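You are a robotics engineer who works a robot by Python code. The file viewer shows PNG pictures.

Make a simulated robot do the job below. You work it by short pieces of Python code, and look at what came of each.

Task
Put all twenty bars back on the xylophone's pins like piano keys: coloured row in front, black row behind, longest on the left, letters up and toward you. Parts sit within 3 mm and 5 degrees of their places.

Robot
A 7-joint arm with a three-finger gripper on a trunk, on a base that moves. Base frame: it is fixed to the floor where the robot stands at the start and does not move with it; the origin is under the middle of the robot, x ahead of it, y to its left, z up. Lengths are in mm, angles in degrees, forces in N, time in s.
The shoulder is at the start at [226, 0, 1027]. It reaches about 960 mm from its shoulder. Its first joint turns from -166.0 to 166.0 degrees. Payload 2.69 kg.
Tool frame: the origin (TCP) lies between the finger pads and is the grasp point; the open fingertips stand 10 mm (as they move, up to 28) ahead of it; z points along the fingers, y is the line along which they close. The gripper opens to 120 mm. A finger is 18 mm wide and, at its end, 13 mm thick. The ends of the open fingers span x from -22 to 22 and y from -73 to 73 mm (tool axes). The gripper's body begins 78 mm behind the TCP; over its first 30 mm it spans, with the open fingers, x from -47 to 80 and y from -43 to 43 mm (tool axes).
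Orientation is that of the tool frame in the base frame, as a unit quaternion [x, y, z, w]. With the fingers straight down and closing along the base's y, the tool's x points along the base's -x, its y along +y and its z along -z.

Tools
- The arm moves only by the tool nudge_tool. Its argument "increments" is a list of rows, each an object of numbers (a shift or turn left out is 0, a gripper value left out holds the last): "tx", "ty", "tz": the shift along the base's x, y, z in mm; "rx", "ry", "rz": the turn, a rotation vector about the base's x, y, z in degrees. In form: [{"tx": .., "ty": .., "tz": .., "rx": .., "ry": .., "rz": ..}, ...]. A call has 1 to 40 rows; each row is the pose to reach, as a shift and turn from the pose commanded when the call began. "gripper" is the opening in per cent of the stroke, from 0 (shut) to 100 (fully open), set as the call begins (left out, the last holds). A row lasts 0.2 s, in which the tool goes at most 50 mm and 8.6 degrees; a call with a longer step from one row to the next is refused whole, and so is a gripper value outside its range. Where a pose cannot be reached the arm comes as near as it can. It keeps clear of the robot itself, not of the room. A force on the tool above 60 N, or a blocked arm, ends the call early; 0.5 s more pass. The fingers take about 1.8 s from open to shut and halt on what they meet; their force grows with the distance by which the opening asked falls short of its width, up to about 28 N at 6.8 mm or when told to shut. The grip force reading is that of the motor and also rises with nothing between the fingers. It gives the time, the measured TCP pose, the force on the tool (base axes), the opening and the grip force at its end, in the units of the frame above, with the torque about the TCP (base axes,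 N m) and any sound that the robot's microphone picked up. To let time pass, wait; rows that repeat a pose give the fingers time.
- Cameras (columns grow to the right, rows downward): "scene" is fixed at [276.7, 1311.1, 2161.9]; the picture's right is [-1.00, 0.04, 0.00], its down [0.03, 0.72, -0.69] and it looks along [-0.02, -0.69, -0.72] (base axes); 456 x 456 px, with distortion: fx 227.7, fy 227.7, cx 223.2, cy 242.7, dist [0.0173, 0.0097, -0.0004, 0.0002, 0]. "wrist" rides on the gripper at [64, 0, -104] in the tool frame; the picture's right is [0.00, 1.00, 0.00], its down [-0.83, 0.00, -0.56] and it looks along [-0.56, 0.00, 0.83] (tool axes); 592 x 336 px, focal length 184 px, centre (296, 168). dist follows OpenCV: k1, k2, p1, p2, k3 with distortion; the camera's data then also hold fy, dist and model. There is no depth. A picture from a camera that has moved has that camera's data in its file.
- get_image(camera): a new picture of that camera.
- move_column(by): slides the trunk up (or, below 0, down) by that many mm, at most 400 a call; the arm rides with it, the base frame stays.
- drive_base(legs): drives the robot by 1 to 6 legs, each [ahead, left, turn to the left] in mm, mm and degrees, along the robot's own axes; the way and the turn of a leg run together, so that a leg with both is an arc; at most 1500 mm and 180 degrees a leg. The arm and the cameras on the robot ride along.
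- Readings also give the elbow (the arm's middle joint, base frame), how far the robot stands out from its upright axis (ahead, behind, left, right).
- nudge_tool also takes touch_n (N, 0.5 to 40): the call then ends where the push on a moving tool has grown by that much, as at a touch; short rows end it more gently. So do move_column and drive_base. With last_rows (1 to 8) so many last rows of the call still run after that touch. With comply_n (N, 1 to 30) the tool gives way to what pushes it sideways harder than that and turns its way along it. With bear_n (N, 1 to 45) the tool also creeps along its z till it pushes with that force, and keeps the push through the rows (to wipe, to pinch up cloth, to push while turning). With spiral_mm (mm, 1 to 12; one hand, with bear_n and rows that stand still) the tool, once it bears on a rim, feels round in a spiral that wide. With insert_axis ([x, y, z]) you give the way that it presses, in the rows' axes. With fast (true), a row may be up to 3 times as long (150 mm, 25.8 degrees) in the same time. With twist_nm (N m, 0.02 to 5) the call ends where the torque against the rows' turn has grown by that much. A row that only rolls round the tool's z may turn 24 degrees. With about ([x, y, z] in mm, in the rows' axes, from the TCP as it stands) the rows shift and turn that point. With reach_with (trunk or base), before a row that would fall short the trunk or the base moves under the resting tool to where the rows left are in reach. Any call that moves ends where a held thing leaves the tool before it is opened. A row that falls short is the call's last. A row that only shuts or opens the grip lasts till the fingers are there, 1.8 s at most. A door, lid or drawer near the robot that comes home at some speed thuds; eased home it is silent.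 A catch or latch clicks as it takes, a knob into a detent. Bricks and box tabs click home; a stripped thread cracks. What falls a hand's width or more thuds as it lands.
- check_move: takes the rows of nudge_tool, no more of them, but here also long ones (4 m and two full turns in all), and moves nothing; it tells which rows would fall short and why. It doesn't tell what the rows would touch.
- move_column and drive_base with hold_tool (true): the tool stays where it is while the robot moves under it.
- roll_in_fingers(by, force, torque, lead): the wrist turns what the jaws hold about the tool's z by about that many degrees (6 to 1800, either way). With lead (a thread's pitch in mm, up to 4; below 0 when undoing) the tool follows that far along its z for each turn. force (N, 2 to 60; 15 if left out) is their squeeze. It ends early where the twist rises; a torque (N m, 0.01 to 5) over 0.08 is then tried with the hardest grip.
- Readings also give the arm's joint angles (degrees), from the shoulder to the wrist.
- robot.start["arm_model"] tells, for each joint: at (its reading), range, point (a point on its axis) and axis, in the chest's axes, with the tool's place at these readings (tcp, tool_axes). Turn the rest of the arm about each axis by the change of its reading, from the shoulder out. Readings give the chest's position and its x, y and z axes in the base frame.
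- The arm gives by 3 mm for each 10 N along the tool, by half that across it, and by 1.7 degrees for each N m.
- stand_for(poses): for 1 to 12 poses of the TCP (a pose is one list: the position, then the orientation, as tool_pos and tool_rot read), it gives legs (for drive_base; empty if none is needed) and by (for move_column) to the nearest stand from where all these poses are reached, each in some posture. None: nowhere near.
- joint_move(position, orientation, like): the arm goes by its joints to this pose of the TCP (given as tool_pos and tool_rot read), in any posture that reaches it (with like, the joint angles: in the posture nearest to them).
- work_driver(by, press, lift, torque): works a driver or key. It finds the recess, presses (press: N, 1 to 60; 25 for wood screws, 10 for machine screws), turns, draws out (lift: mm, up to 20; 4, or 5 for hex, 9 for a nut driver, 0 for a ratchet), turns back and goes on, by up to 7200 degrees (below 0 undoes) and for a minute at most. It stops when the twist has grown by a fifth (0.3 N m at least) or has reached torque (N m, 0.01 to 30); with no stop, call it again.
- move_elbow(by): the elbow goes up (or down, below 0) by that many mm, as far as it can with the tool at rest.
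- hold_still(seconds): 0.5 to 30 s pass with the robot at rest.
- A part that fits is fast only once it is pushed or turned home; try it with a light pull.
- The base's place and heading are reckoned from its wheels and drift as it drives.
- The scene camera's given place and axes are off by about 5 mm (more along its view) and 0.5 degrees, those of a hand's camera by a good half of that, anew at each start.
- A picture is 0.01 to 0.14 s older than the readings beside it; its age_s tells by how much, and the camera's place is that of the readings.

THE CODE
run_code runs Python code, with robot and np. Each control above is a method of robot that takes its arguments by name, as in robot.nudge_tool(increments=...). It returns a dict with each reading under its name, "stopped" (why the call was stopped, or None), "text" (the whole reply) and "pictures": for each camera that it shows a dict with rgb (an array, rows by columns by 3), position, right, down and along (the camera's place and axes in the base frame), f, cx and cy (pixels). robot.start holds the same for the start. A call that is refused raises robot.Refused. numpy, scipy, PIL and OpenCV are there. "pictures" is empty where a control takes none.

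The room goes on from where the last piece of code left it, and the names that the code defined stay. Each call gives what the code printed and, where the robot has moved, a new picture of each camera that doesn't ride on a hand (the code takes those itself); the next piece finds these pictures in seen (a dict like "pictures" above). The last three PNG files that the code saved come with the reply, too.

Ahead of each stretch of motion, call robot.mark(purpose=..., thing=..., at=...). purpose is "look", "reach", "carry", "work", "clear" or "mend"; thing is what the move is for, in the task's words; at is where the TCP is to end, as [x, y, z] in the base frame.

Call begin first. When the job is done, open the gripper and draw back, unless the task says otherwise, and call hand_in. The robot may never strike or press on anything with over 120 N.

Request:
begin()

```text
The code runs in /workdir/runs/start0.
time: 0.0
tool_pos: [560.3, -271.4, 1035.3]
tool_rot: [0.0, 1.0, 0.0, -0.001]
contact_force: [0.1, 0.0, 0.3]
moment: [0.01, 0.01, 0.03]
gripper_width: 120.3
grip_force: 0.0
joint angles: [-17.5, 108.0, 66.3, 105.0, 65.5, 106.9, 85.0]
elbow: [556.4, 69.9, 1153.1]
trunk travel left (down, up): [-604.0, 9.0]
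robot x, y, heading: [0.4, -1.3, 0.1]
stands out: [639.0, 306.0, 306.0, 353.0]
chest position: [125.8, 1.4, 1027.3]
chest axes: [[1.0, 0.0, 0.0], [0.0, 1.0, 0.0], [0.0, 0.0, 1.0]]
at 0 s; pictures: scene
```

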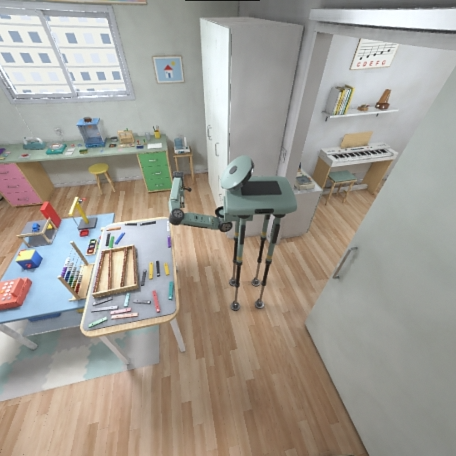

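```python
import numpy as np, cv2
from PIL import Image
print(robot.start.keys())
for k,v in robot.start.items():
    if k not in('pictures',): print(k, v)
s=robot.get_image(camera="scene"); w=robot.get_image(camera="wrist")
print(s['text']); print(w['text'])
S=s['pictures']['scene']; W=w['pictures']['wrist']
print({k:v for k,v in S.items() if k!='rgb'});print({k:v for k,v in W.items() if k!='rgb'})
Image.fromarray(S['rgb'][200:350,60:210]).resize((1050,1050),Image.BICUBIC).save('s.png')
Image.fromarray(W['rgb']).resize((1184,672),Image.BICUBIC).save('w.png')
```

```text
dict_keys(['stopped', 'text', 'time', 'tool_pos', 'tool_rot', 'contact_force', 'moment', 'gripper_width', 'grip_force', 'joint angles', 'elbow', 'trunk travel left (down, up)', 'robot x, y, heading', 'stands out', 'chest position', 'chest axes', 'pictures', 'arm_model'])
stopped None
text time: 0.0
tool_pos: [560.3, -271.4, 1035.3]
tool_rot: [0.0, 1.0, 0.0, -0.001]
contact_force: [0.1, 0.0, 0.3]
moment: [0.01, 0.01, 0.03]
gripper_width: 120.3
grip_force: 0.0
joint angles: [-17.5, 108.0, 66.3, 105.0, 65.5, 106.9, 85.0]
elbow: [556.4, 69.9, 1153.1]
trunk travel left (down, up): [-604.0, 9.0]
robot x, y, heading: [0.4, -1.3, 0.1]
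stands out: [639.0, 306.0, 306.0, 353.0]
chest position: [125.8, 1.4, 1027.3]
chest axes: [[1.0, 0.0, 0.0], [0.0, 1.0, 0.0], [0.0, 0.0, 1.0]]
time 0.0
tool_pos [560.3, -271.4, 1035.3]
tool_rot [0.0, 1.0, 0.0, -0.001]
contact_force [0.1, 0.0, 0.3]
moment [0.01, 0.01, 0.03]
gripper_width 120.3
grip_force 0.0
joint angles [-17.5, 108.0, 66.3, 105.0, 65.5, 106.9, 85.0]
elbow [556.4, 69.9, 1153.1]
trunk travel left (down, up) [-604.0, 9.0]
robot x, y, heading [0.4, -1.3, 0.1]
stands out [639.0, 306.0, 306.0, 353.0]
chest position [125.8, 1.4, 1027.3]
chest axes [[1.0, 0.0, 0.0], [0.0, 1.0, 0.0], [0.0, 0.0, 1.0]]
arm_model {'at': [-17.5, 107.96, 66.26, 104.98, 65.5, 106.87, 85.04], 'range': [[-164.0, 164.0], [-66.0, 124.0], [-147.0, 147.0], [2.0, 147.0], [-164.0, 164.0], [-115.0, 115.0], [-172.0, 172.0]], 'point': [[100.0, 0.0, 100.0], [100.0, 0.0, 0.0], [198.0, 30.9, 33.3], [432.1, 70.9, 124.5], [454.9, -37.5, 171.9], [434.6, -270.9, 243.0], [434.6, -270.9, 173.0]], 'axis': [[0.0, 0.0, -1.0], [0.3008, -0.9537, 0.0], [0.9072, 0.2861, 0.3083], [0.3903, -0.299, -0.8708], [-0.0829, -0.9534, 0.2902], [0.9962, -0.0867, -0.0001], [-0.0001, 0.0, -1.0]], 'slides': [False, False, False, False, False, False, False], 'tcp': [434.6, -270.9, 7.6], 'tool_axes': [[-1.0, 0.0003, 0.0001], [0.0003, 1.0, 0.0], [-0.0001, 0.0, -1.0]]}
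taken
taken
{'position': array([ 276.7, 1311.1, 2161.9]), 'right': array([-0.9994,  0.035 ,  0.    ]), 'down': array([ 0.0252,  0.7194, -0.6942]), 'along': array([-0.0243, -0.6938, -0.7198]), 'f': 227.7, 'cx': 223.2, 'cy': 242.7, 'fy': 227.7, 'dist': array([ 0.0173,  0.0097, -0.0004,  0.0002,  0.    ]), 'model': 'radial', 'age_s': 0.048}
{'position': array([ 496.4, -270.6, 1137.6]), 'right': array([-4.8e-03,  1.0e+00,  2.0e-04]), 'down': array([0.8313, 0.0039, 0.5559]), 'along': array([ 0.5558,  0.0029, -0.8313]), 'f': 184.0, 'cx': 296.0, 'cy': 168.0, 'age_s': 0.039}
at 0 s; pictures: s.png, w.png
```

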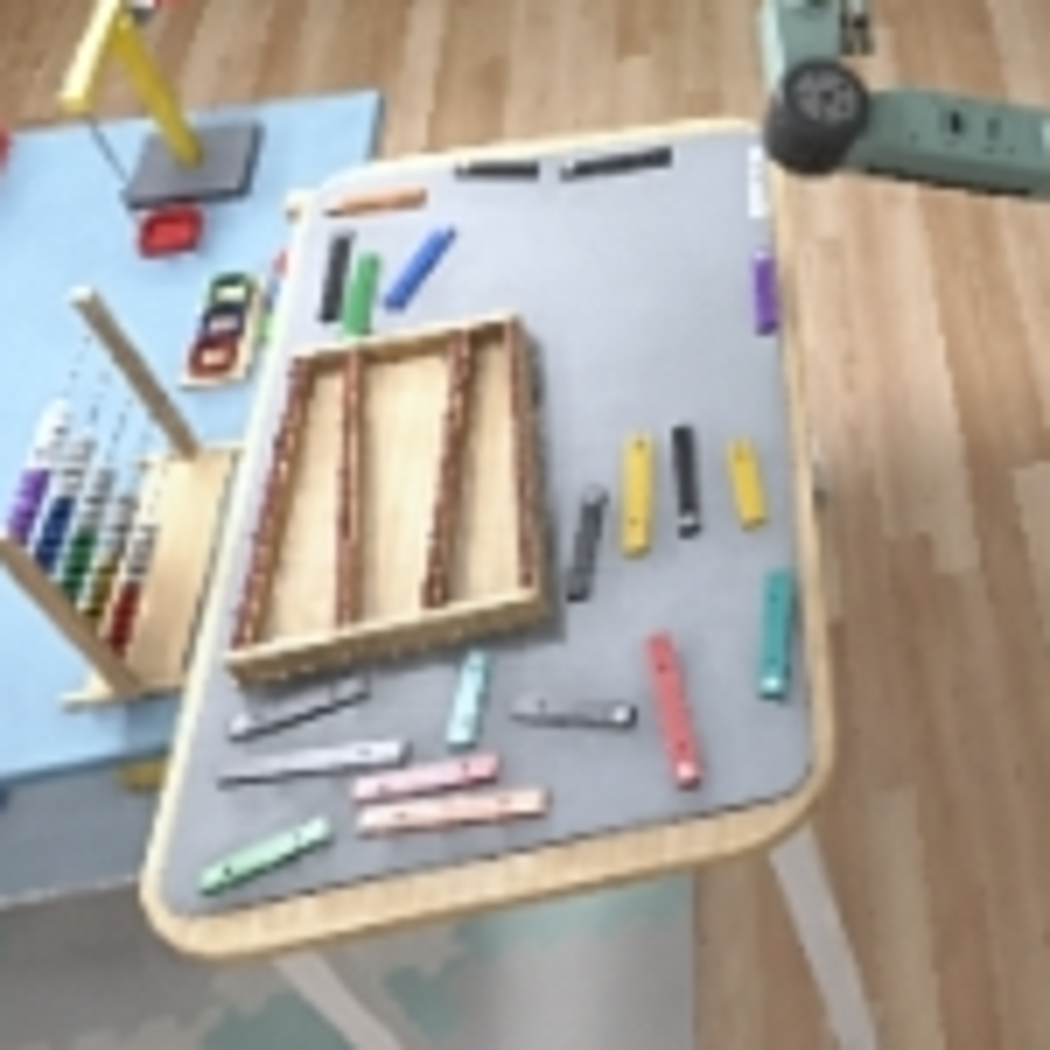

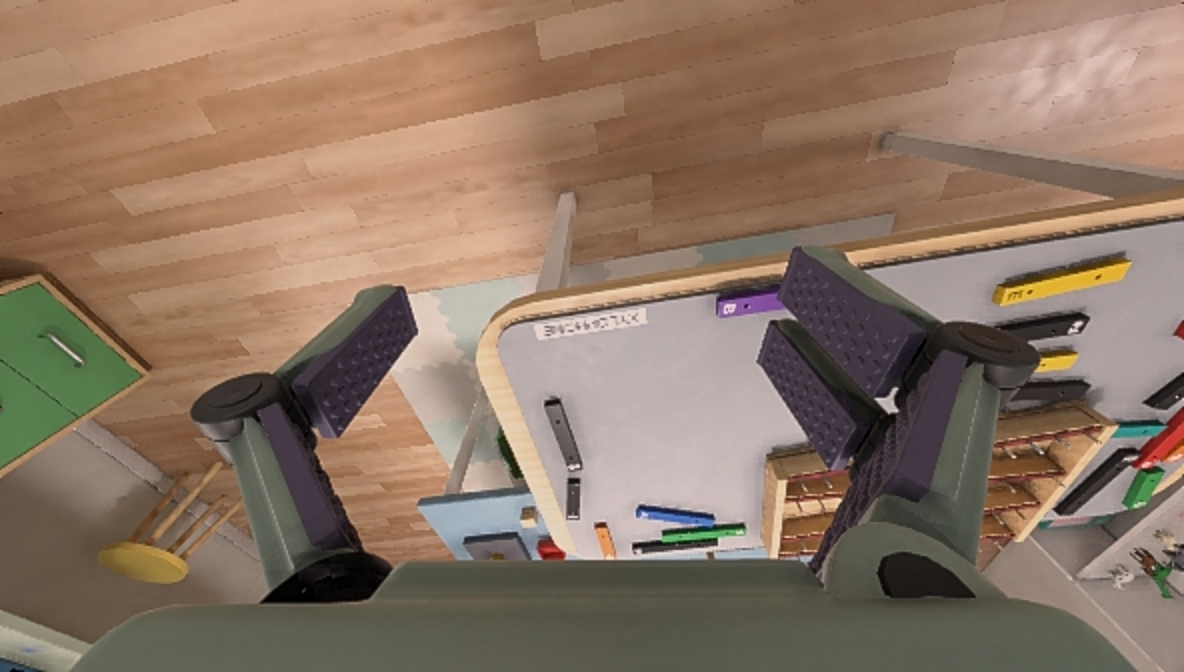

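```python
from scipy.spatial.transform import Rotation as R
def ray(P,u,v):
    x=(u-P['cx'])/P['f']; y=(v-P['cy'])/P.get('fy',P['f'])
    if 'dist' in P:
        K=np.array([[P['f'],0,P['cx']],[0,P.get('fy',P['f']),P['cy']],[0,0,1]])
        x,y=cv2.undistortPoints(np.array([[[u,v]]],float),K,np.array(P['dist']))[0,0]
    d=np.array(P['along'])+x*np.array(P['right'])+y*np.array(P['down'])
    return np.array(P['position'],float), d/np.linalg.norm(d)
def onz(P,u,v,z):
    o,d=ray(P,u,v); return o+d*(z-o[2])/d[2]
def tri(rs):
    A=np.zeros((3,3));b=np.zeros(3)
    for o,d in rs:
        M=np.eye(3)-np.outer(d,d);A+=M;b+=M@o
    p=np.linalg.solve(A,b)
    return p,[round(float(np.linalg.norm(np.cross(p-o,d))),2) for o,d in rs]
def sc(u,v): return (60+(u+.5)/7-.5,200+(v+.5)/7-.5)
for a,b in [((762,252),(718,308)),((738,440),(998,295)),((755,522),(1130,268)),((672,155),(552,402)),((560,175),(575,468)),((450,230),(638,512)),((518,318),(768,455))]:
    print(tri([ray(S,*sc(*a)),ray(W,b[0]/2-.25,b[1]/2-.25)]))
```

```text
(array([ 702.07999433, -127.87172442,  774.53968125]), [2.03, 2.03])
(array([685.60231268, 175.99482012, 777.45953522]), [4.63, 4.63])
(array([651.46207249, 290.49759144, 780.22493339]), [4.05, 4.05])
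(array([ 849.35369974, -323.85961225,  770.06832083]), [0.37, 0.37])
(array([ 992.19613382, -294.76502559,  767.01311914]), [2.55, 2.55])
(array([1104.33647402, -187.2508892 ,  773.07098131]), [2.71, 2.71])
(array([962.89474187,  -6.33771445, 782.24393989]), [12.6, 12.6])
at 0 s; pictures: none, as the robot has not moved
```

```python
def proj(P,X):
    X=np.asarray(X,float); d=X-np.array(P['position'])
    z=d@np.array(P['along']); x=d@np.array(P['right'])/z; y=d@np.array(P['down'])/z
    if 'dist' in P:
        k1,k2,p1,p2,k3=P['dist']; r2=x*x+y*y; k=1+k1*r2+k2*r2**2+k3*r2**3
        x,y=x*k+2*p1*x*y+p2*(r2+2*x*x), y*k+p1*(r2+2*y*y)+2*p2*x*y
    u=P['cx']+P['f']*x; v=P['cy']+P.get('fy',P['f'])*y
    u=np.where(z>1,u,-1e4)
    return np.stack([u,v],-1)
def top(P,x0,x1,y0,y1,z,s=1.,grid=100,img=None):
    # up = +x, left=+y
    xs=x1-(np.arange(int((x1-x0)*s))+.5)/s; ys=y1-(np.arange(int((y1-y0)*s))+.5)/s
    X,Y=np.meshgrid(xs,ys,indexing='ij')
    uv=proj(P,np.stack([X,Y,np.full_like(X,z)],-1)).astype(np.float32)
    im=cv2.remap(P['rgb'] if img is None else img,uv[...,0],uv[...,1],cv2.INTER_CUBIC)
    im=np.ascontiguousarray(im)
    if grid:
        for x in np.arange(np.ceil(x0/grid)*grid,x1,grid):
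            r=int((x1-x)*s); cv2.line(im,(0,r),(12,r),(255,0,0),1); cv2.putText(im,str(int(x)),(14,r+4),0,.4,(255,0,0),1)
            for y in np.arange(np.ceil(y0/grid)*grid,y1,grid):
                c=int((y1-y)*s); cv2.drawMarker(im,(c,r),(255,0,0),cv2.MARKER_CROSS,5,1)
        for y in np.arange(np.ceil(y0/grid)*grid,y1,grid):
            c=int((y1-y)*s); cv2.putText(im,str(int(y)),(c-12,12),0,.4,(255,0,0),1)
    return im
# average multiple scene pictures
ims=[robot.get_image(camera='scene')['pictures']['scene']['rgb'].astype(np.float32) for i in range(8)]
S0=dict(S); S0['rgb']=np.mean(ims,0).astype(np.uint8)
Image.fromarray(top(S0,450,1400,-500,950,772,0.9)).save('t.png')
Image.fromarray(S0['rgb']).resize((1140,1140),Image.BICUBIC).save('s.png')
```

```text
at 0 s; pictures: t.png, s.png
```

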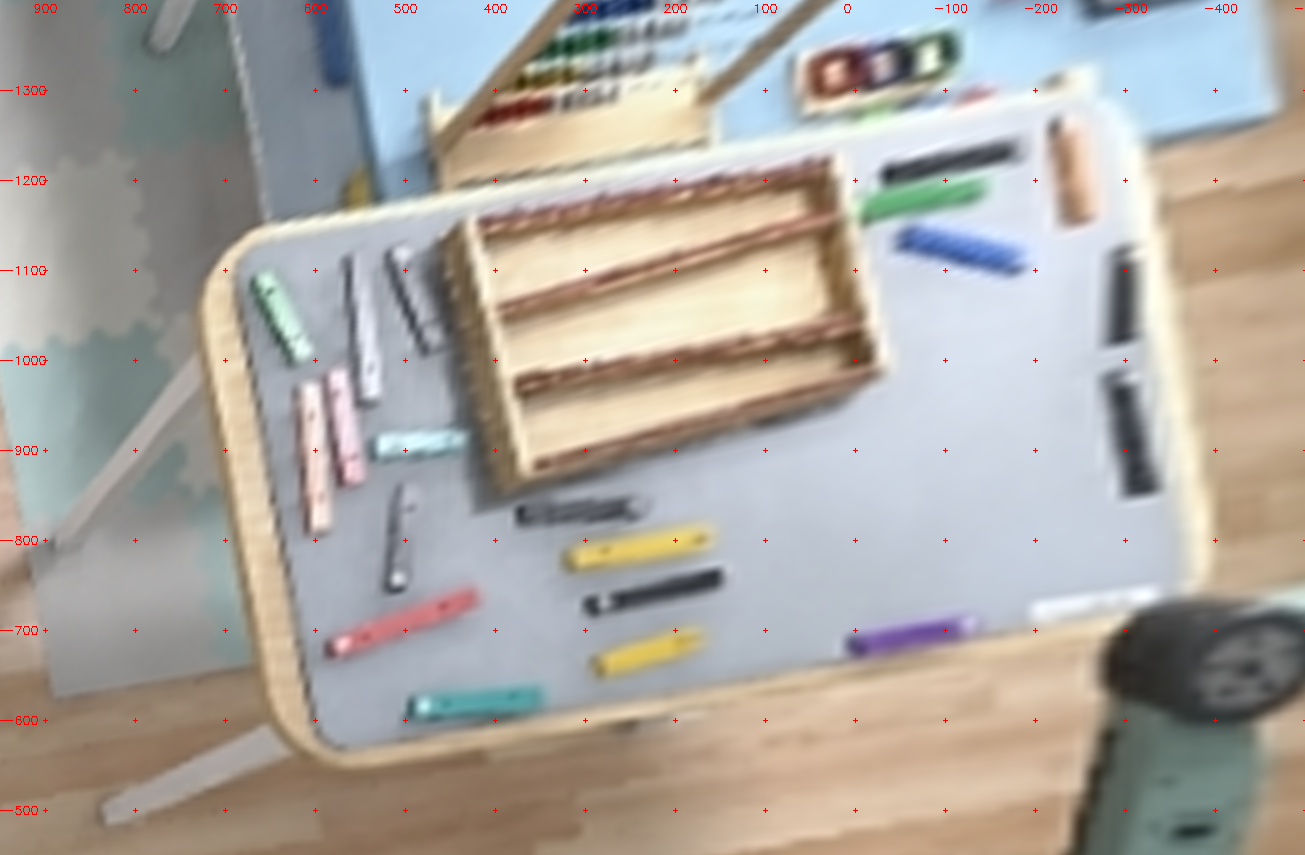

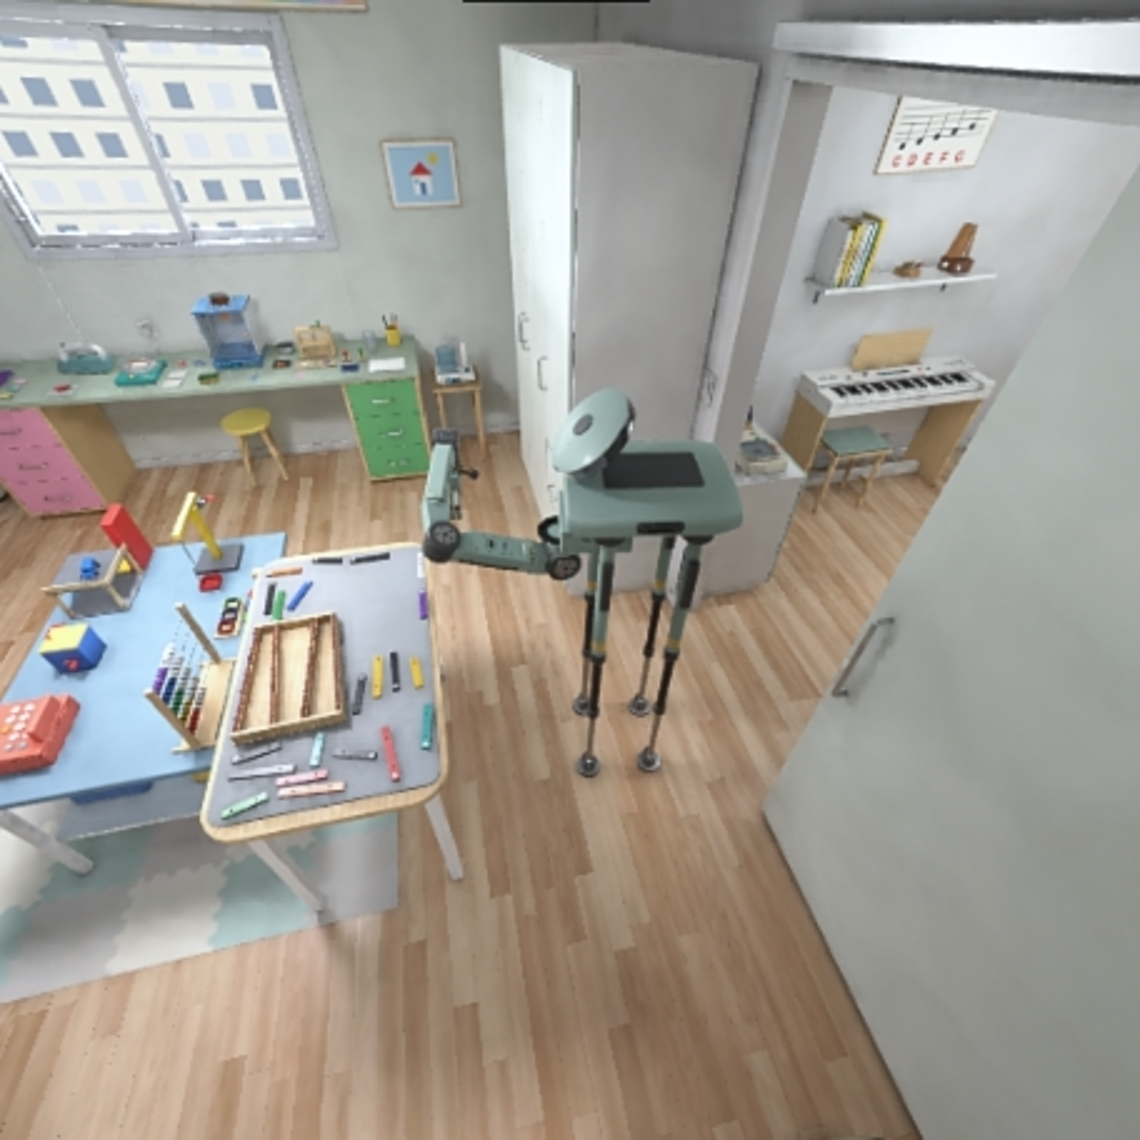

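```python
for uv in [(589,765),(649,761),(583,705),(640,705),(457,876),(318,908)]:
    print(onz(S,(uv[0]+.5)/2.5-.5,(uv[1]+.5)/2.5-.5,20).round())
AM=robot.start['arm_model']
AX=np.array(AM['axis']);PT=np.array(AM['point']);Q0=np.array(AM['at']);RNG=np.array(AM['range'])
AX/=np.linalg.norm(AX,axis=1)[:,None]
def fk(q,full=False):
    Rm=np.eye(3);t=np.zeros(3);pts=[];axs=[]
    for i in range(7):
        pts.append(Rm@PT[i]+t);axs.append(Rm@AX[i])
        r=R.from_rotvec(AX[i]*np.radians(q[i]-Q0[i])).as_matrix()
        t=t+Rm@(PT[i]-r@PT[i]);Rm=Rm@r
    p=Rm@np.array(AM['tcp'])+t; M=Rm@np.array(AM['tool_axes']).T
    return (p,M,np.array(pts),np.array(axs)) if full else (p,M)
print(fk(np.zeros(7),True))
def quat(yaw): return (R.from_euler('z',yaw,degrees=True)*R.from_quat([0,1,0,0])).as_quat().tolist()
poses=[[1050,630,775]+quat(20),[1210,-240,775]+quat(10),[1070,-300,775]+quat(0),[1130,30,830]+quat(12),[1080,400,830]+quat(12),[620,420,775]+quat(90),[690,-60,775]+quat(-80),[660,230,775]+quat(-80)]
print(robot.stand_for(poses=poses)['text'])
print(robot.stand_for(poses=poses[:5])['text'])
Image.fromarray(S0['rgb'][140:330,150:310]).resize((960,1140),Image.BICUBIC).save('s.png')
```

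```text
[111. 153.  20.]
[-138.  143.   20.]
[ 117. -142.   20.]
[-138. -134.   20.]
[615. 569.  20.]
[1083.  654.   20.]
(array([ 9.99194262e+01,  1.92054397e-03, -9.55408218e+02]), array([[-1.00000004e+00, -1.52707778e-04, -3.22763320e-05],
       [-1.52710273e-04,  1.00000003e+00,  7.72549556e-05],
       [ 3.22645355e-05,  7.72898866e-05, -1.00000000e+00]]), array([[ 1.00000000e+02,  0.00000000e+00,  1.00000000e+02],
       [ 1.00000000e+02,  0.00000000e+00,  0.00000000e+00],
       [ 9.99922211e+01, -9.07062821e-03, -1.08017128e+02],
       [ 1.35235028e+02,  9.68679721e-03, -3.59965920e+02],
       [ 9.99672549e+01, -2.24862526e-02, -4.75175916e+02],
       [ 9.99098756e+01, -9.29924786e-03, -7.20008219e+02],
       [ 9.99082247e+01, -1.08649134e-02, -7.90008219e+02]]), array([[ 0.00000000e+00,  0.00000000e+00, -1.00000000e+00],
       [ 9.49366429e-05, -9.99999995e-01,  0.00000000e+00],
       [-4.17189599e-05, -3.21949544e-05, -9.99999999e-01],
       [ 5.24711454e-05, -9.99999998e-01, -3.64292362e-05],
       [-1.32847190e-05,  3.18587397e-05, -9.99999999e-01],
       [ 2.09062704e-04, -9.99999975e-01, -7.76417143e-05],
       [-3.22763318e-05,  7.72549552e-05, -9.99999996e-01]]))
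legs: None
by: None
legs: [[450.0, 75.0, 0.0]]
by: 0.0
at 0 s; pictures: scene, s.png
```

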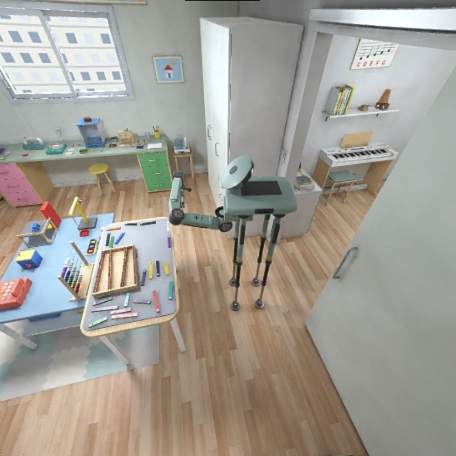

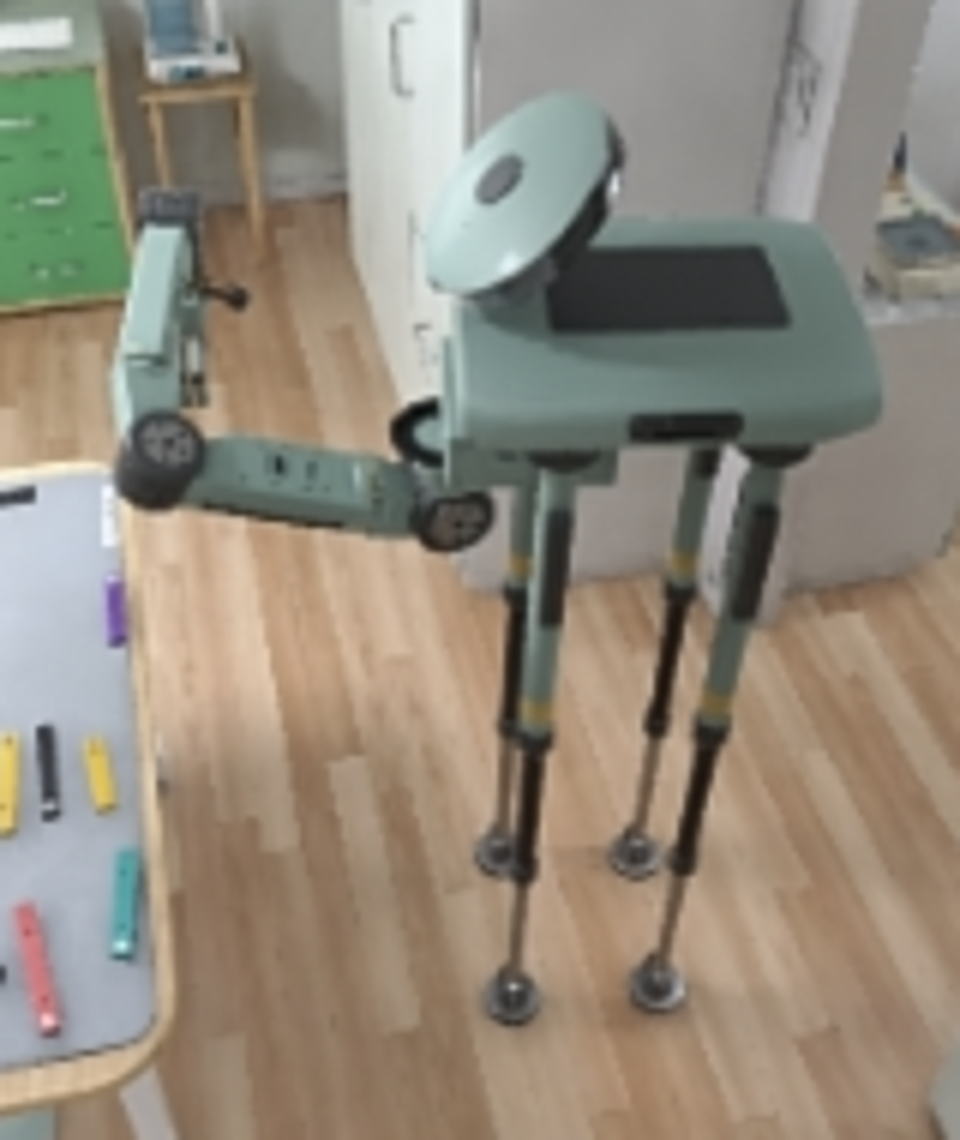

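```python
robot.mark(purpose="reach",thing="xylophone bars on the table",at=[825,-100,1035])
r=robot.drive_base(legs=[[232,51,10]])
print(r['text'])
def grab(n=1):
    o=[robot.get_image(camera='wrist') for i in range(n)]
    P=dict(o[-1]['pictures']['wrist'])
    if n>1: P['rgb']=np.clip(np.mean([x['pictures']['wrist']['rgb'].astype(np.float32) for x in o],0)+.5,0,255).astype(np.uint8)
    return P
W1=grab(4)
print({k:v for k,v in W1.items() if k!='rgb'})
Image.fromarray(W1['rgb'][::-1,::-1]).resize((1480,840),Image.BICUBIC).save('w.png')
```

```text
time: 2.1
tool_pos: [821.4, -103.0, 1033.7]
tool_rot: [-0.085, 0.996, 0.0, -0.001]
contact_force: [-0.5, -0.3, 0.0]
moment: [-0.02, 0.03, -0.01]
gripper_width: 120.3
grip_force: 0.0
joint angles: [-17.5, 108.0, 66.3, 105.0, 65.5, 106.9, 85.0]
elbow: [762.2, 230.0, 1152.6]
trunk travel left (down, up): [-604.0, 9.0]
robot x, y, heading: [226.5, 68.2, 9.6]
stands out: [639.0, 306.0, 306.0, 352.0]
chest position: [348.7, 90.0, 1028.2]
chest axes: [[0.9857, 0.1683, -0.0002], [-0.1683, 0.9857, 0.0], [0.0002, 0.0001, 1.0]]
{'position': array([ 758.8, -113.6, 1138.5]), 'right': array([-0.174 ,  0.9847,  0.002 ]), 'down': array([0.8184, 0.1435, 0.5565]), 'along': array([ 0.5477,  0.0984, -0.8308]), 'f': 184.0, 'cx': 296.0, 'cy': 168.0, 'age_s': 0.029}
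at 2 s; pictures: scene, w.png
```

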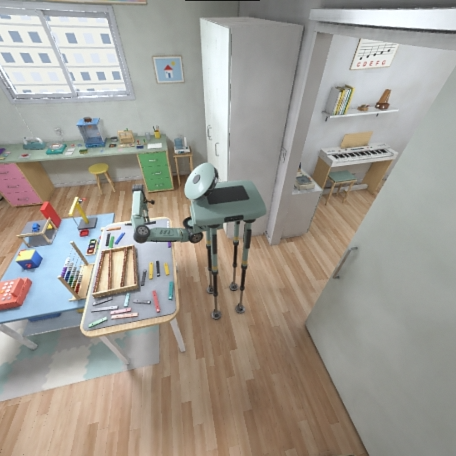

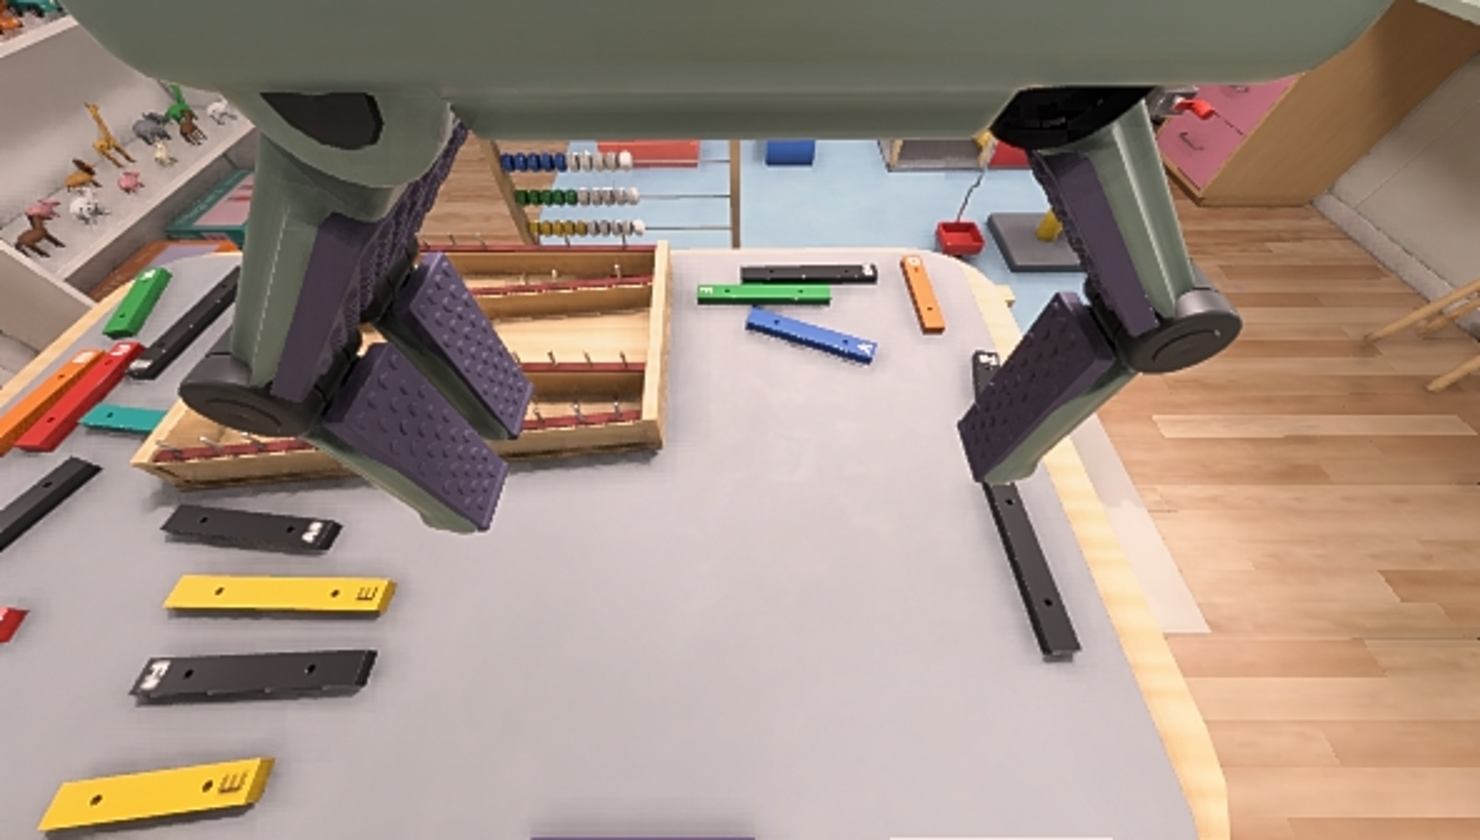

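```python
RD=R.from_quat([0,1,0,0])
def Ryaw(y): return R.from_euler('z',y,degrees=True)*RD
def yawof(q):
    M=R.from_quat(q).as_matrix(); return np.degrees(np.arctan2(-M[1,0],-M[0,0]))
class St: pass
C=St(); C.p=np.array(r['tool_pos']); C.R=R.from_quat(r['tool_rot']); C.yaw=yawof(r['tool_rot']); C.r=r
LOG=[]
def sync(r):
    C.p=np.array(r['tool_pos'],float); C.R=R.from_quat(r['tool_rot']); y=yawof(r['tool_rot']); C.yaw=y+360*np.round((C.yaw-y)/360); C.r=r
def rows_from(ps,Rs):
    out=[]
    for p,Rr in zip(ps,Rs):
        d=np.array(p)-C.p; rv=np.degrees((Rr*C.R.inv()).as_rotvec())
        out.append(dict(tx=float(d[0]),ty=float(d[1]),tz=float(d[2]),rx=float(rv[0]),ry=float(rv[1]),rz=float(rv[2])))
    return out
def path(wps,v=42.,w=7.8,rad=30.,ease=True):
    # wps: list of (x,y,z,yaw); rounded corners, eased ends
    W_=np.array([list(C.p)+[C.yaw]]+[list(x) for x in wps],float)
    sc_=np.array([1,1,1,v/w])
    pts=[W_[0]]
    for i in range(1,len(W_)-1):
        a,b,c=W_[i-1],W_[i],W_[i+1]
        la=max(np.linalg.norm((a-b)[:3]),abs(a-b)[3]*sc_[3],1e-6); lc=max(np.linalg.norm((c-b)[:3]),abs(c-b)[3]*sc_[3],1e-6)
        p0=b+(a-b)*min(rad/la,.5); p2=b+(c-b)*min(rad/lc,.5)
        for t in np.linspace(0,1,12): pts.append((1-t)**2*p0+2*t*(1-t)*b+t*t*p2)
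    pts.append(W_[-1]); pts=np.array(pts)
    dd=np.diff(pts,axis=0); ds=np.maximum(np.linalg.norm(dd[:,:3],axis=1),np.abs(dd[:,3])*sc_[3])+1e-9
    s=np.r_[0,np.cumsum(ds)]; L=s[-1]
    n=1
    while True:
        k=np.arange(n)
        prof=np.minimum(1,np.minimum((k+1)*0.45,(n-k)*0.33)) if ease else np.ones(n)
        if prof.sum()*v>=L: break
        n+=1
    ss=np.cumsum(prof)/prof.sum()*L
    return np.stack([np.interp(ss,s,pts[:,j]) for j in range(4)],1)
def brief(r):
    return "t%.1f pos %s yaw %.1f F %s M %s w %.1f gf %.1f q %s elb %s stop %s"%(r['time'],r['tool_pos'],yawof(r['tool_rot']),r['contact_force'],r['moment'],r['gripper_width'],r['grip_force'],r['joint angles'],r['elbow'],r['stopped'])
def run(Pp,gripper=None,quiet=False,**kw):
    rows=rows_from(Pp[:,:3],[Ryaw(y) for y in Pp[:,3]])
    if gripper is not None:
        for x in rows: x['gripper']=float(gripper)
    r=robot.nudge_tool(increments=rows,**kw)
    LOG.append(r['text'])
    if r['stopped'] or np.linalg.norm(np.array(r['tool_pos'])-Pp[-1,:3])>6:
        C.yaw=Pp[-1,3]; sync(r); print('!!',r['text'])
    else:
        C.p=Pp[-1,:3].copy(); C.yaw=Pp[-1,3]; C.R=Ryaw(C.yaw); C.r=r
        if not quiet: print(brief(r))
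    return r
def go(*wps,gripper=None,v=42.,rad=30.,quiet=False,**kw):
    return run(path(wps,v=v,rad=rad),gripper,quiet,**kw)
def chk(*wps):
    Pp=path(wps); 
    return robot.check_move(increments=rows_from(Pp[:,:3],[Ryaw(y) for y in Pp[:,3]]))['text']
def shot(n=3):
    P=grab(n); P['tcp']=np.array(C.r['tool_pos']); P['quat']=C.r['tool_rot']; P['cmd']=np.r_[C.p,C.yaw]; P['w']=C.r['gripper_width']; P['q']=C.r['joint angles']
    SH.append(P); return P
SH=[]
def show(P,name='w.png',s=2.5):
    Image.fromarray(P['rgb'][::-1,::-1]).resize((int(592*s),int(336*s)),Image.BICUBIC).save(name)
print(chk((980,80,930,12),(945,220,930,12),(910,360,930,12)))
```

```text
every row is in reach
at 2 s; pictures: scene
```

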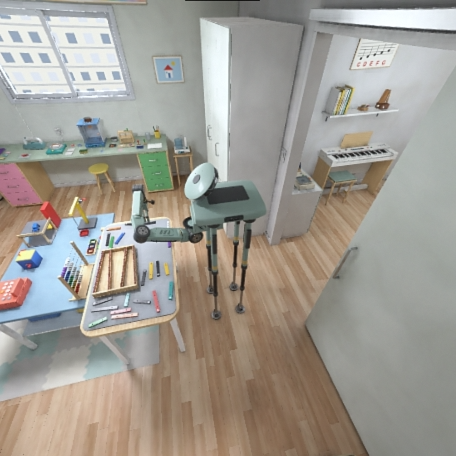

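```python
robot.mark(purpose="look",thing="xylophone's pins",at=[1040,100,920])
go((1040,100,920,12))
A1=shot(4); show(A1)
print({k:v for k,v in A1.items() if k!='rgb'})
```

```text
t4.5 pos [1039.7, 98.2, 923.0] yaw 11.7 F [-0.2, -0.6, 0.7] M [0.02, -0.01, 0.0] w 120.3 gf 0.0 q [-28.9, 100.6, 83.4, 77.0, 80.9, 98.5, 128.7] elb [746.7, 301.2, 1098.3] stop None
{'position': array([ 976.7,   86.7, 1026.7]), 'right': array([-0.2053,  0.9787, -0.0047]), 'down': array([0.8124, 0.1731, 0.5569]), 'along': array([ 0.5458,  0.1105, -0.8306]), 'f': 184.0, 'cx': 296.0, 'cy': 168.0, 'age_s': 0.026, 'tcp': array([1039.7,   98.2,  923. ]), 'quat': [-0.102, 0.995, -0.002, 0.0], 'cmd': array([1040.,  100.,  920.,   12.]), 'w': 120.3, 'q': [-28.9, 100.6, 83.4, 77.0, 80.9, 98.5, 128.7]}
at 4 s; pictures: scene, w.png
```

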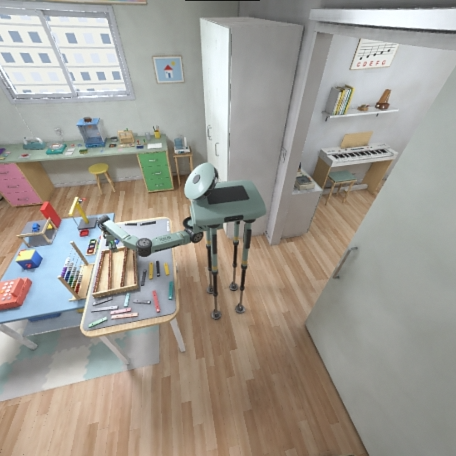

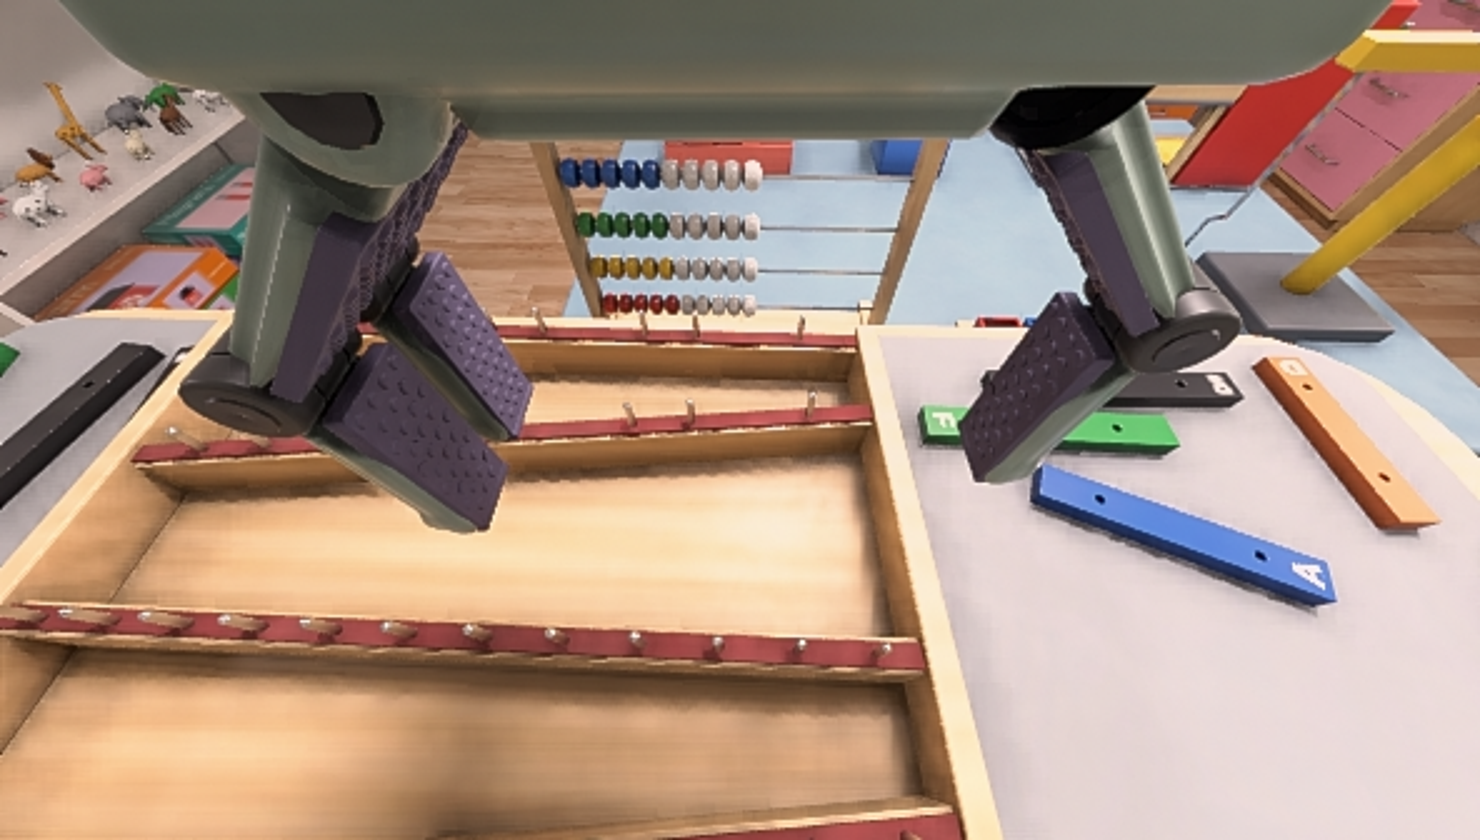

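```python
robot.mark(purpose="look",thing="xylophone's pins",at=[940,190,915])
go((940,190,915,12))
A2=shot(4); show(A2,'a2.png')
robot.mark(purpose="look",thing="xylophone's pins",at=[900,350,915])
go((900,350,915,12))
A3=shot(4); show(A3,'a3.png')
for P in (A2,A3): print({k:v for k,v in P.items() if k!='rgb'})
```

```text
t5.8 pos [939.9, 190.1, 916.4] yaw 11.7 F [0.3, 0.6, 0.1] M [0.01, -0.02, 0.01] w 120.3 gf 0.0 q [-51.2, 99.3, 79.5, 100.6, 78.9, 98.0, 127.0] elb [649.9, 399.8, 1094.4] stop None
t7.4 pos [902.6, 351.2, 915.8] yaw 11.5 F [0.8, -0.6, 0.4] M [0.04, 0.0, -0.03] w 120.3 gf 0.0 q [-67.6, 97.4, 78.5, 97.0, 80.9, 100.1, 147.2] elb [560.6, 447.0, 1079.2] stop None
{'position': array([ 875.8,  178.5, 1018.7]), 'right': array([-0.2054,  0.9786, -0.0049]), 'down': array([0.8111, 0.173 , 0.5588]), 'along': array([ 0.5477,  0.1109, -0.8293]), 'f': 184.0, 'cx': 296.0, 'cy': 168.0, 'age_s': 0.04, 'tcp': array([939.9, 190.1, 916.4]), 'quat': [-0.102, 0.995, -0.002, 0.003], 'cmd': array([940., 190., 915.,  12.]), 'w': 120.3, 'q': [-51.2, 99.3, 79.5, 100.6, 78.9, 98.0, 127.0]}
{'position': array([ 837.5,  338.2, 1018.6]), 'right': array([-0.2057,  0.9787, -0.0038]), 'down': array([0.8122, 0.1728, 0.5572]), 'along': array([ 0.5459,  0.1115, -0.8304]), 'f': 184.0, 'cx': 296.0, 'cy': 168.0, 'age_s': 0.038, 'tcp': array([902.6, 351.2, 915.8]), 'quat': [-0.1, 0.995, -0.003, 0.001], 'cmd': array([900., 350., 915.,  12.]), 'w': 120.3, 'q': [-67.6, 97.4, 78.5, 97.0, 80.9, 100.1, 147.2]}
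at 7 s; pictures: scene, a2.png, a3.png
```

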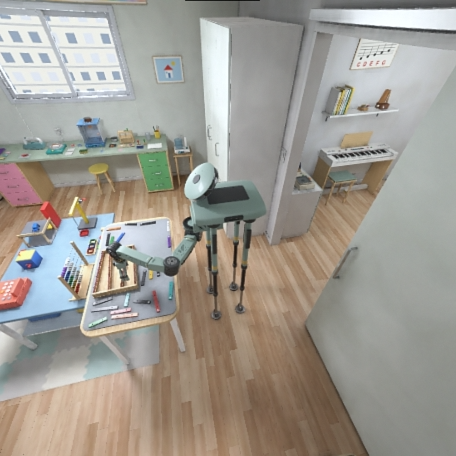

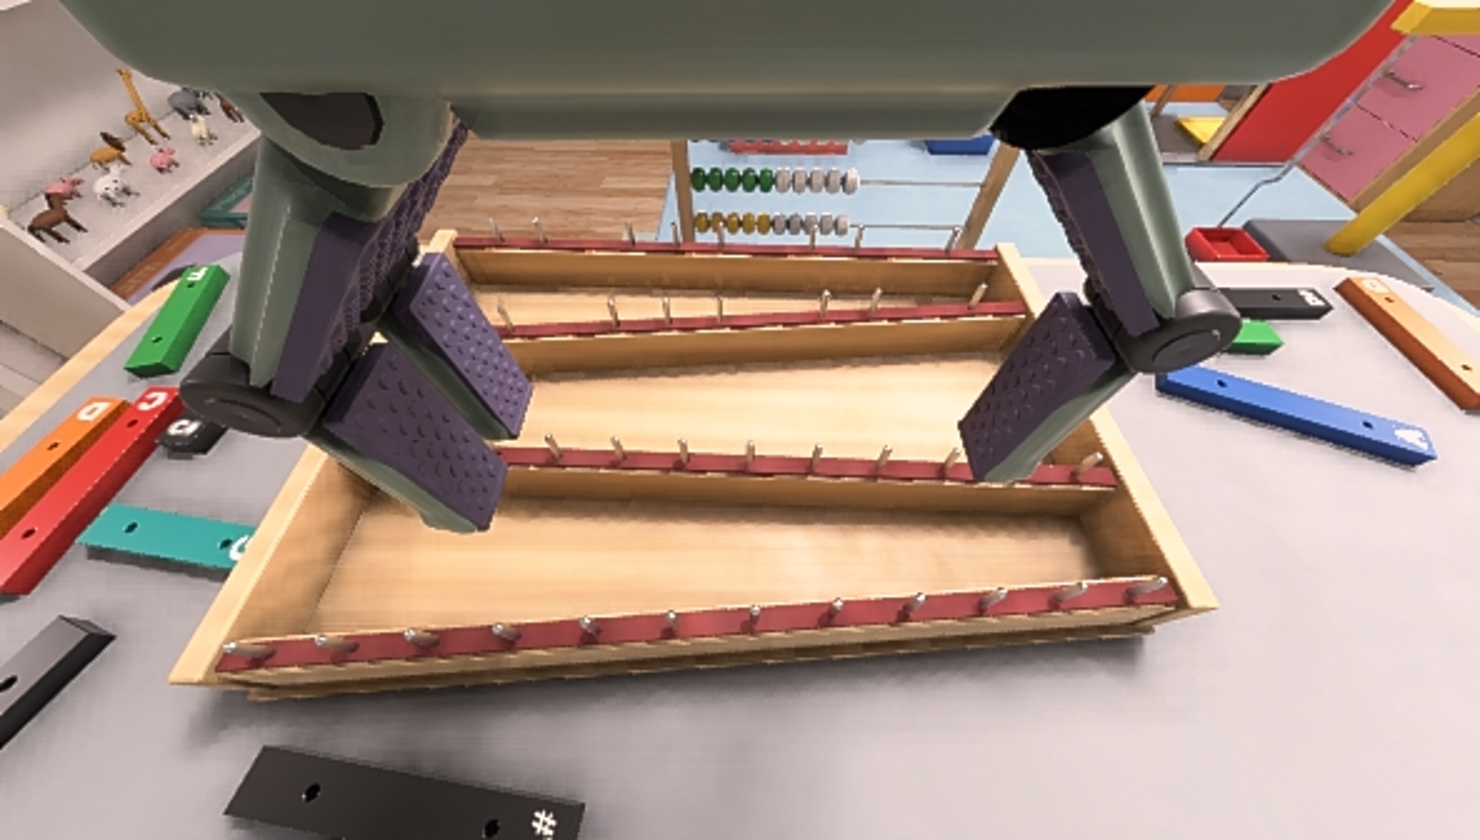

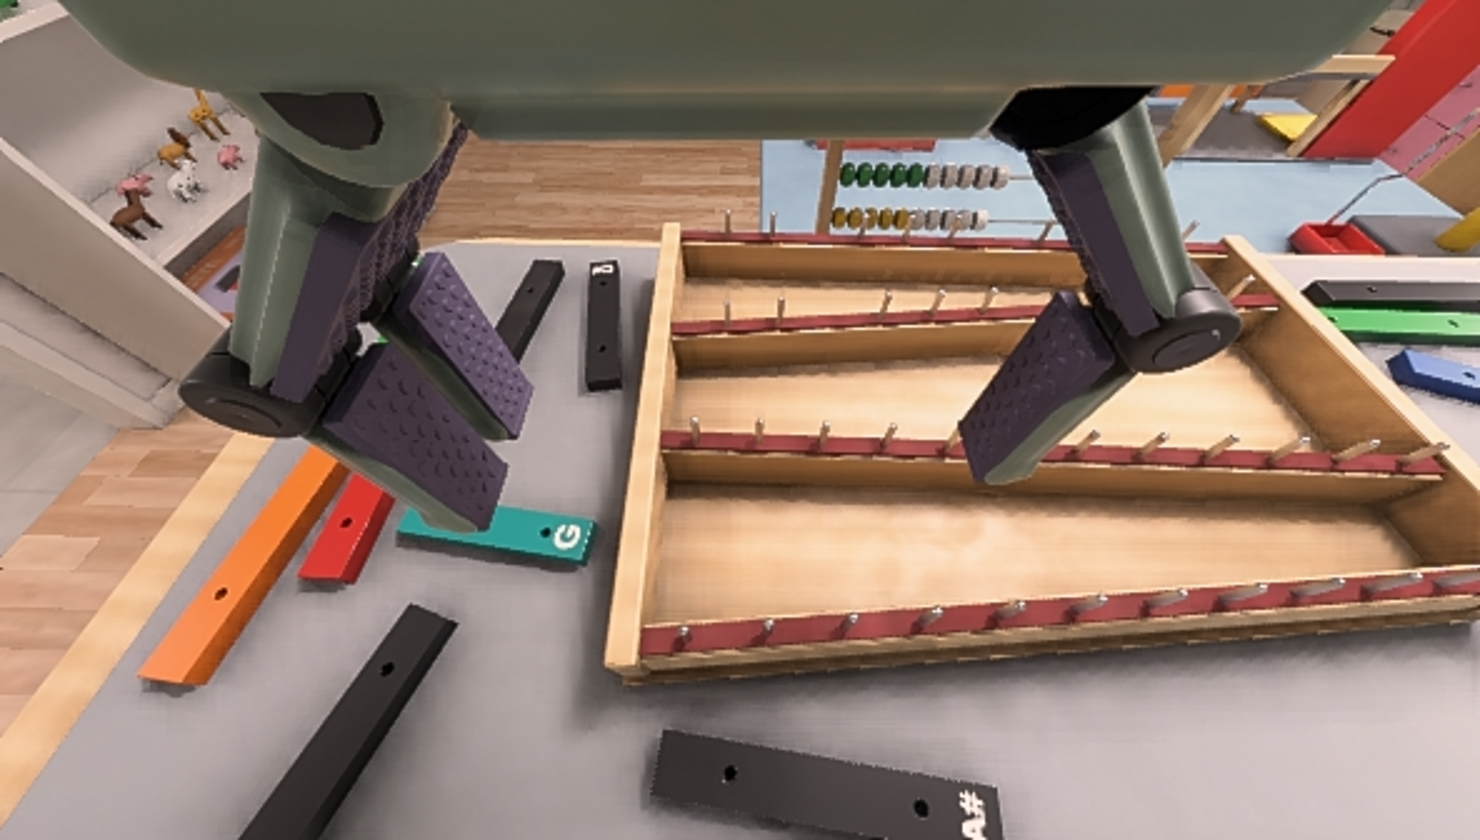

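```python
def flip(P): return np.ascontiguousarray(P['rgb'][::-1,::-1])
def crop(P,u0,u1,v0,v1,s=6,name=None,pts=None,interp=cv2.INTER_CUBIC):
    # u,v in flipped-pixel coordinates
    im=cv2.resize(flip(P)[v0:v1,u0:u1],None,fx=s,fy=s,interpolation=interp)
    if pts is not None:
        for (u,v) in pts:
            if not np.isfinite(u+v) or abs(u)>2000 or abs(v)>2000: continue
            cv2.drawMarker(im,(int(round((u-u0+.5)*s-.5)),int(round((v-v0+.5)*s-.5))),(0,255,255),cv2.MARKER_CROSS,5,1)
    if name: Image.fromarray(im).save(name)
    return im
crop(A2,80,280,160,280,7,'c1.png');crop(A2,280,490,160,280,7,'c2.png');crop(A3,230,430,70,280,6,'c3.png');
```

```text
at 7 s; pictures: c1.png, c2.png, c3.png
```

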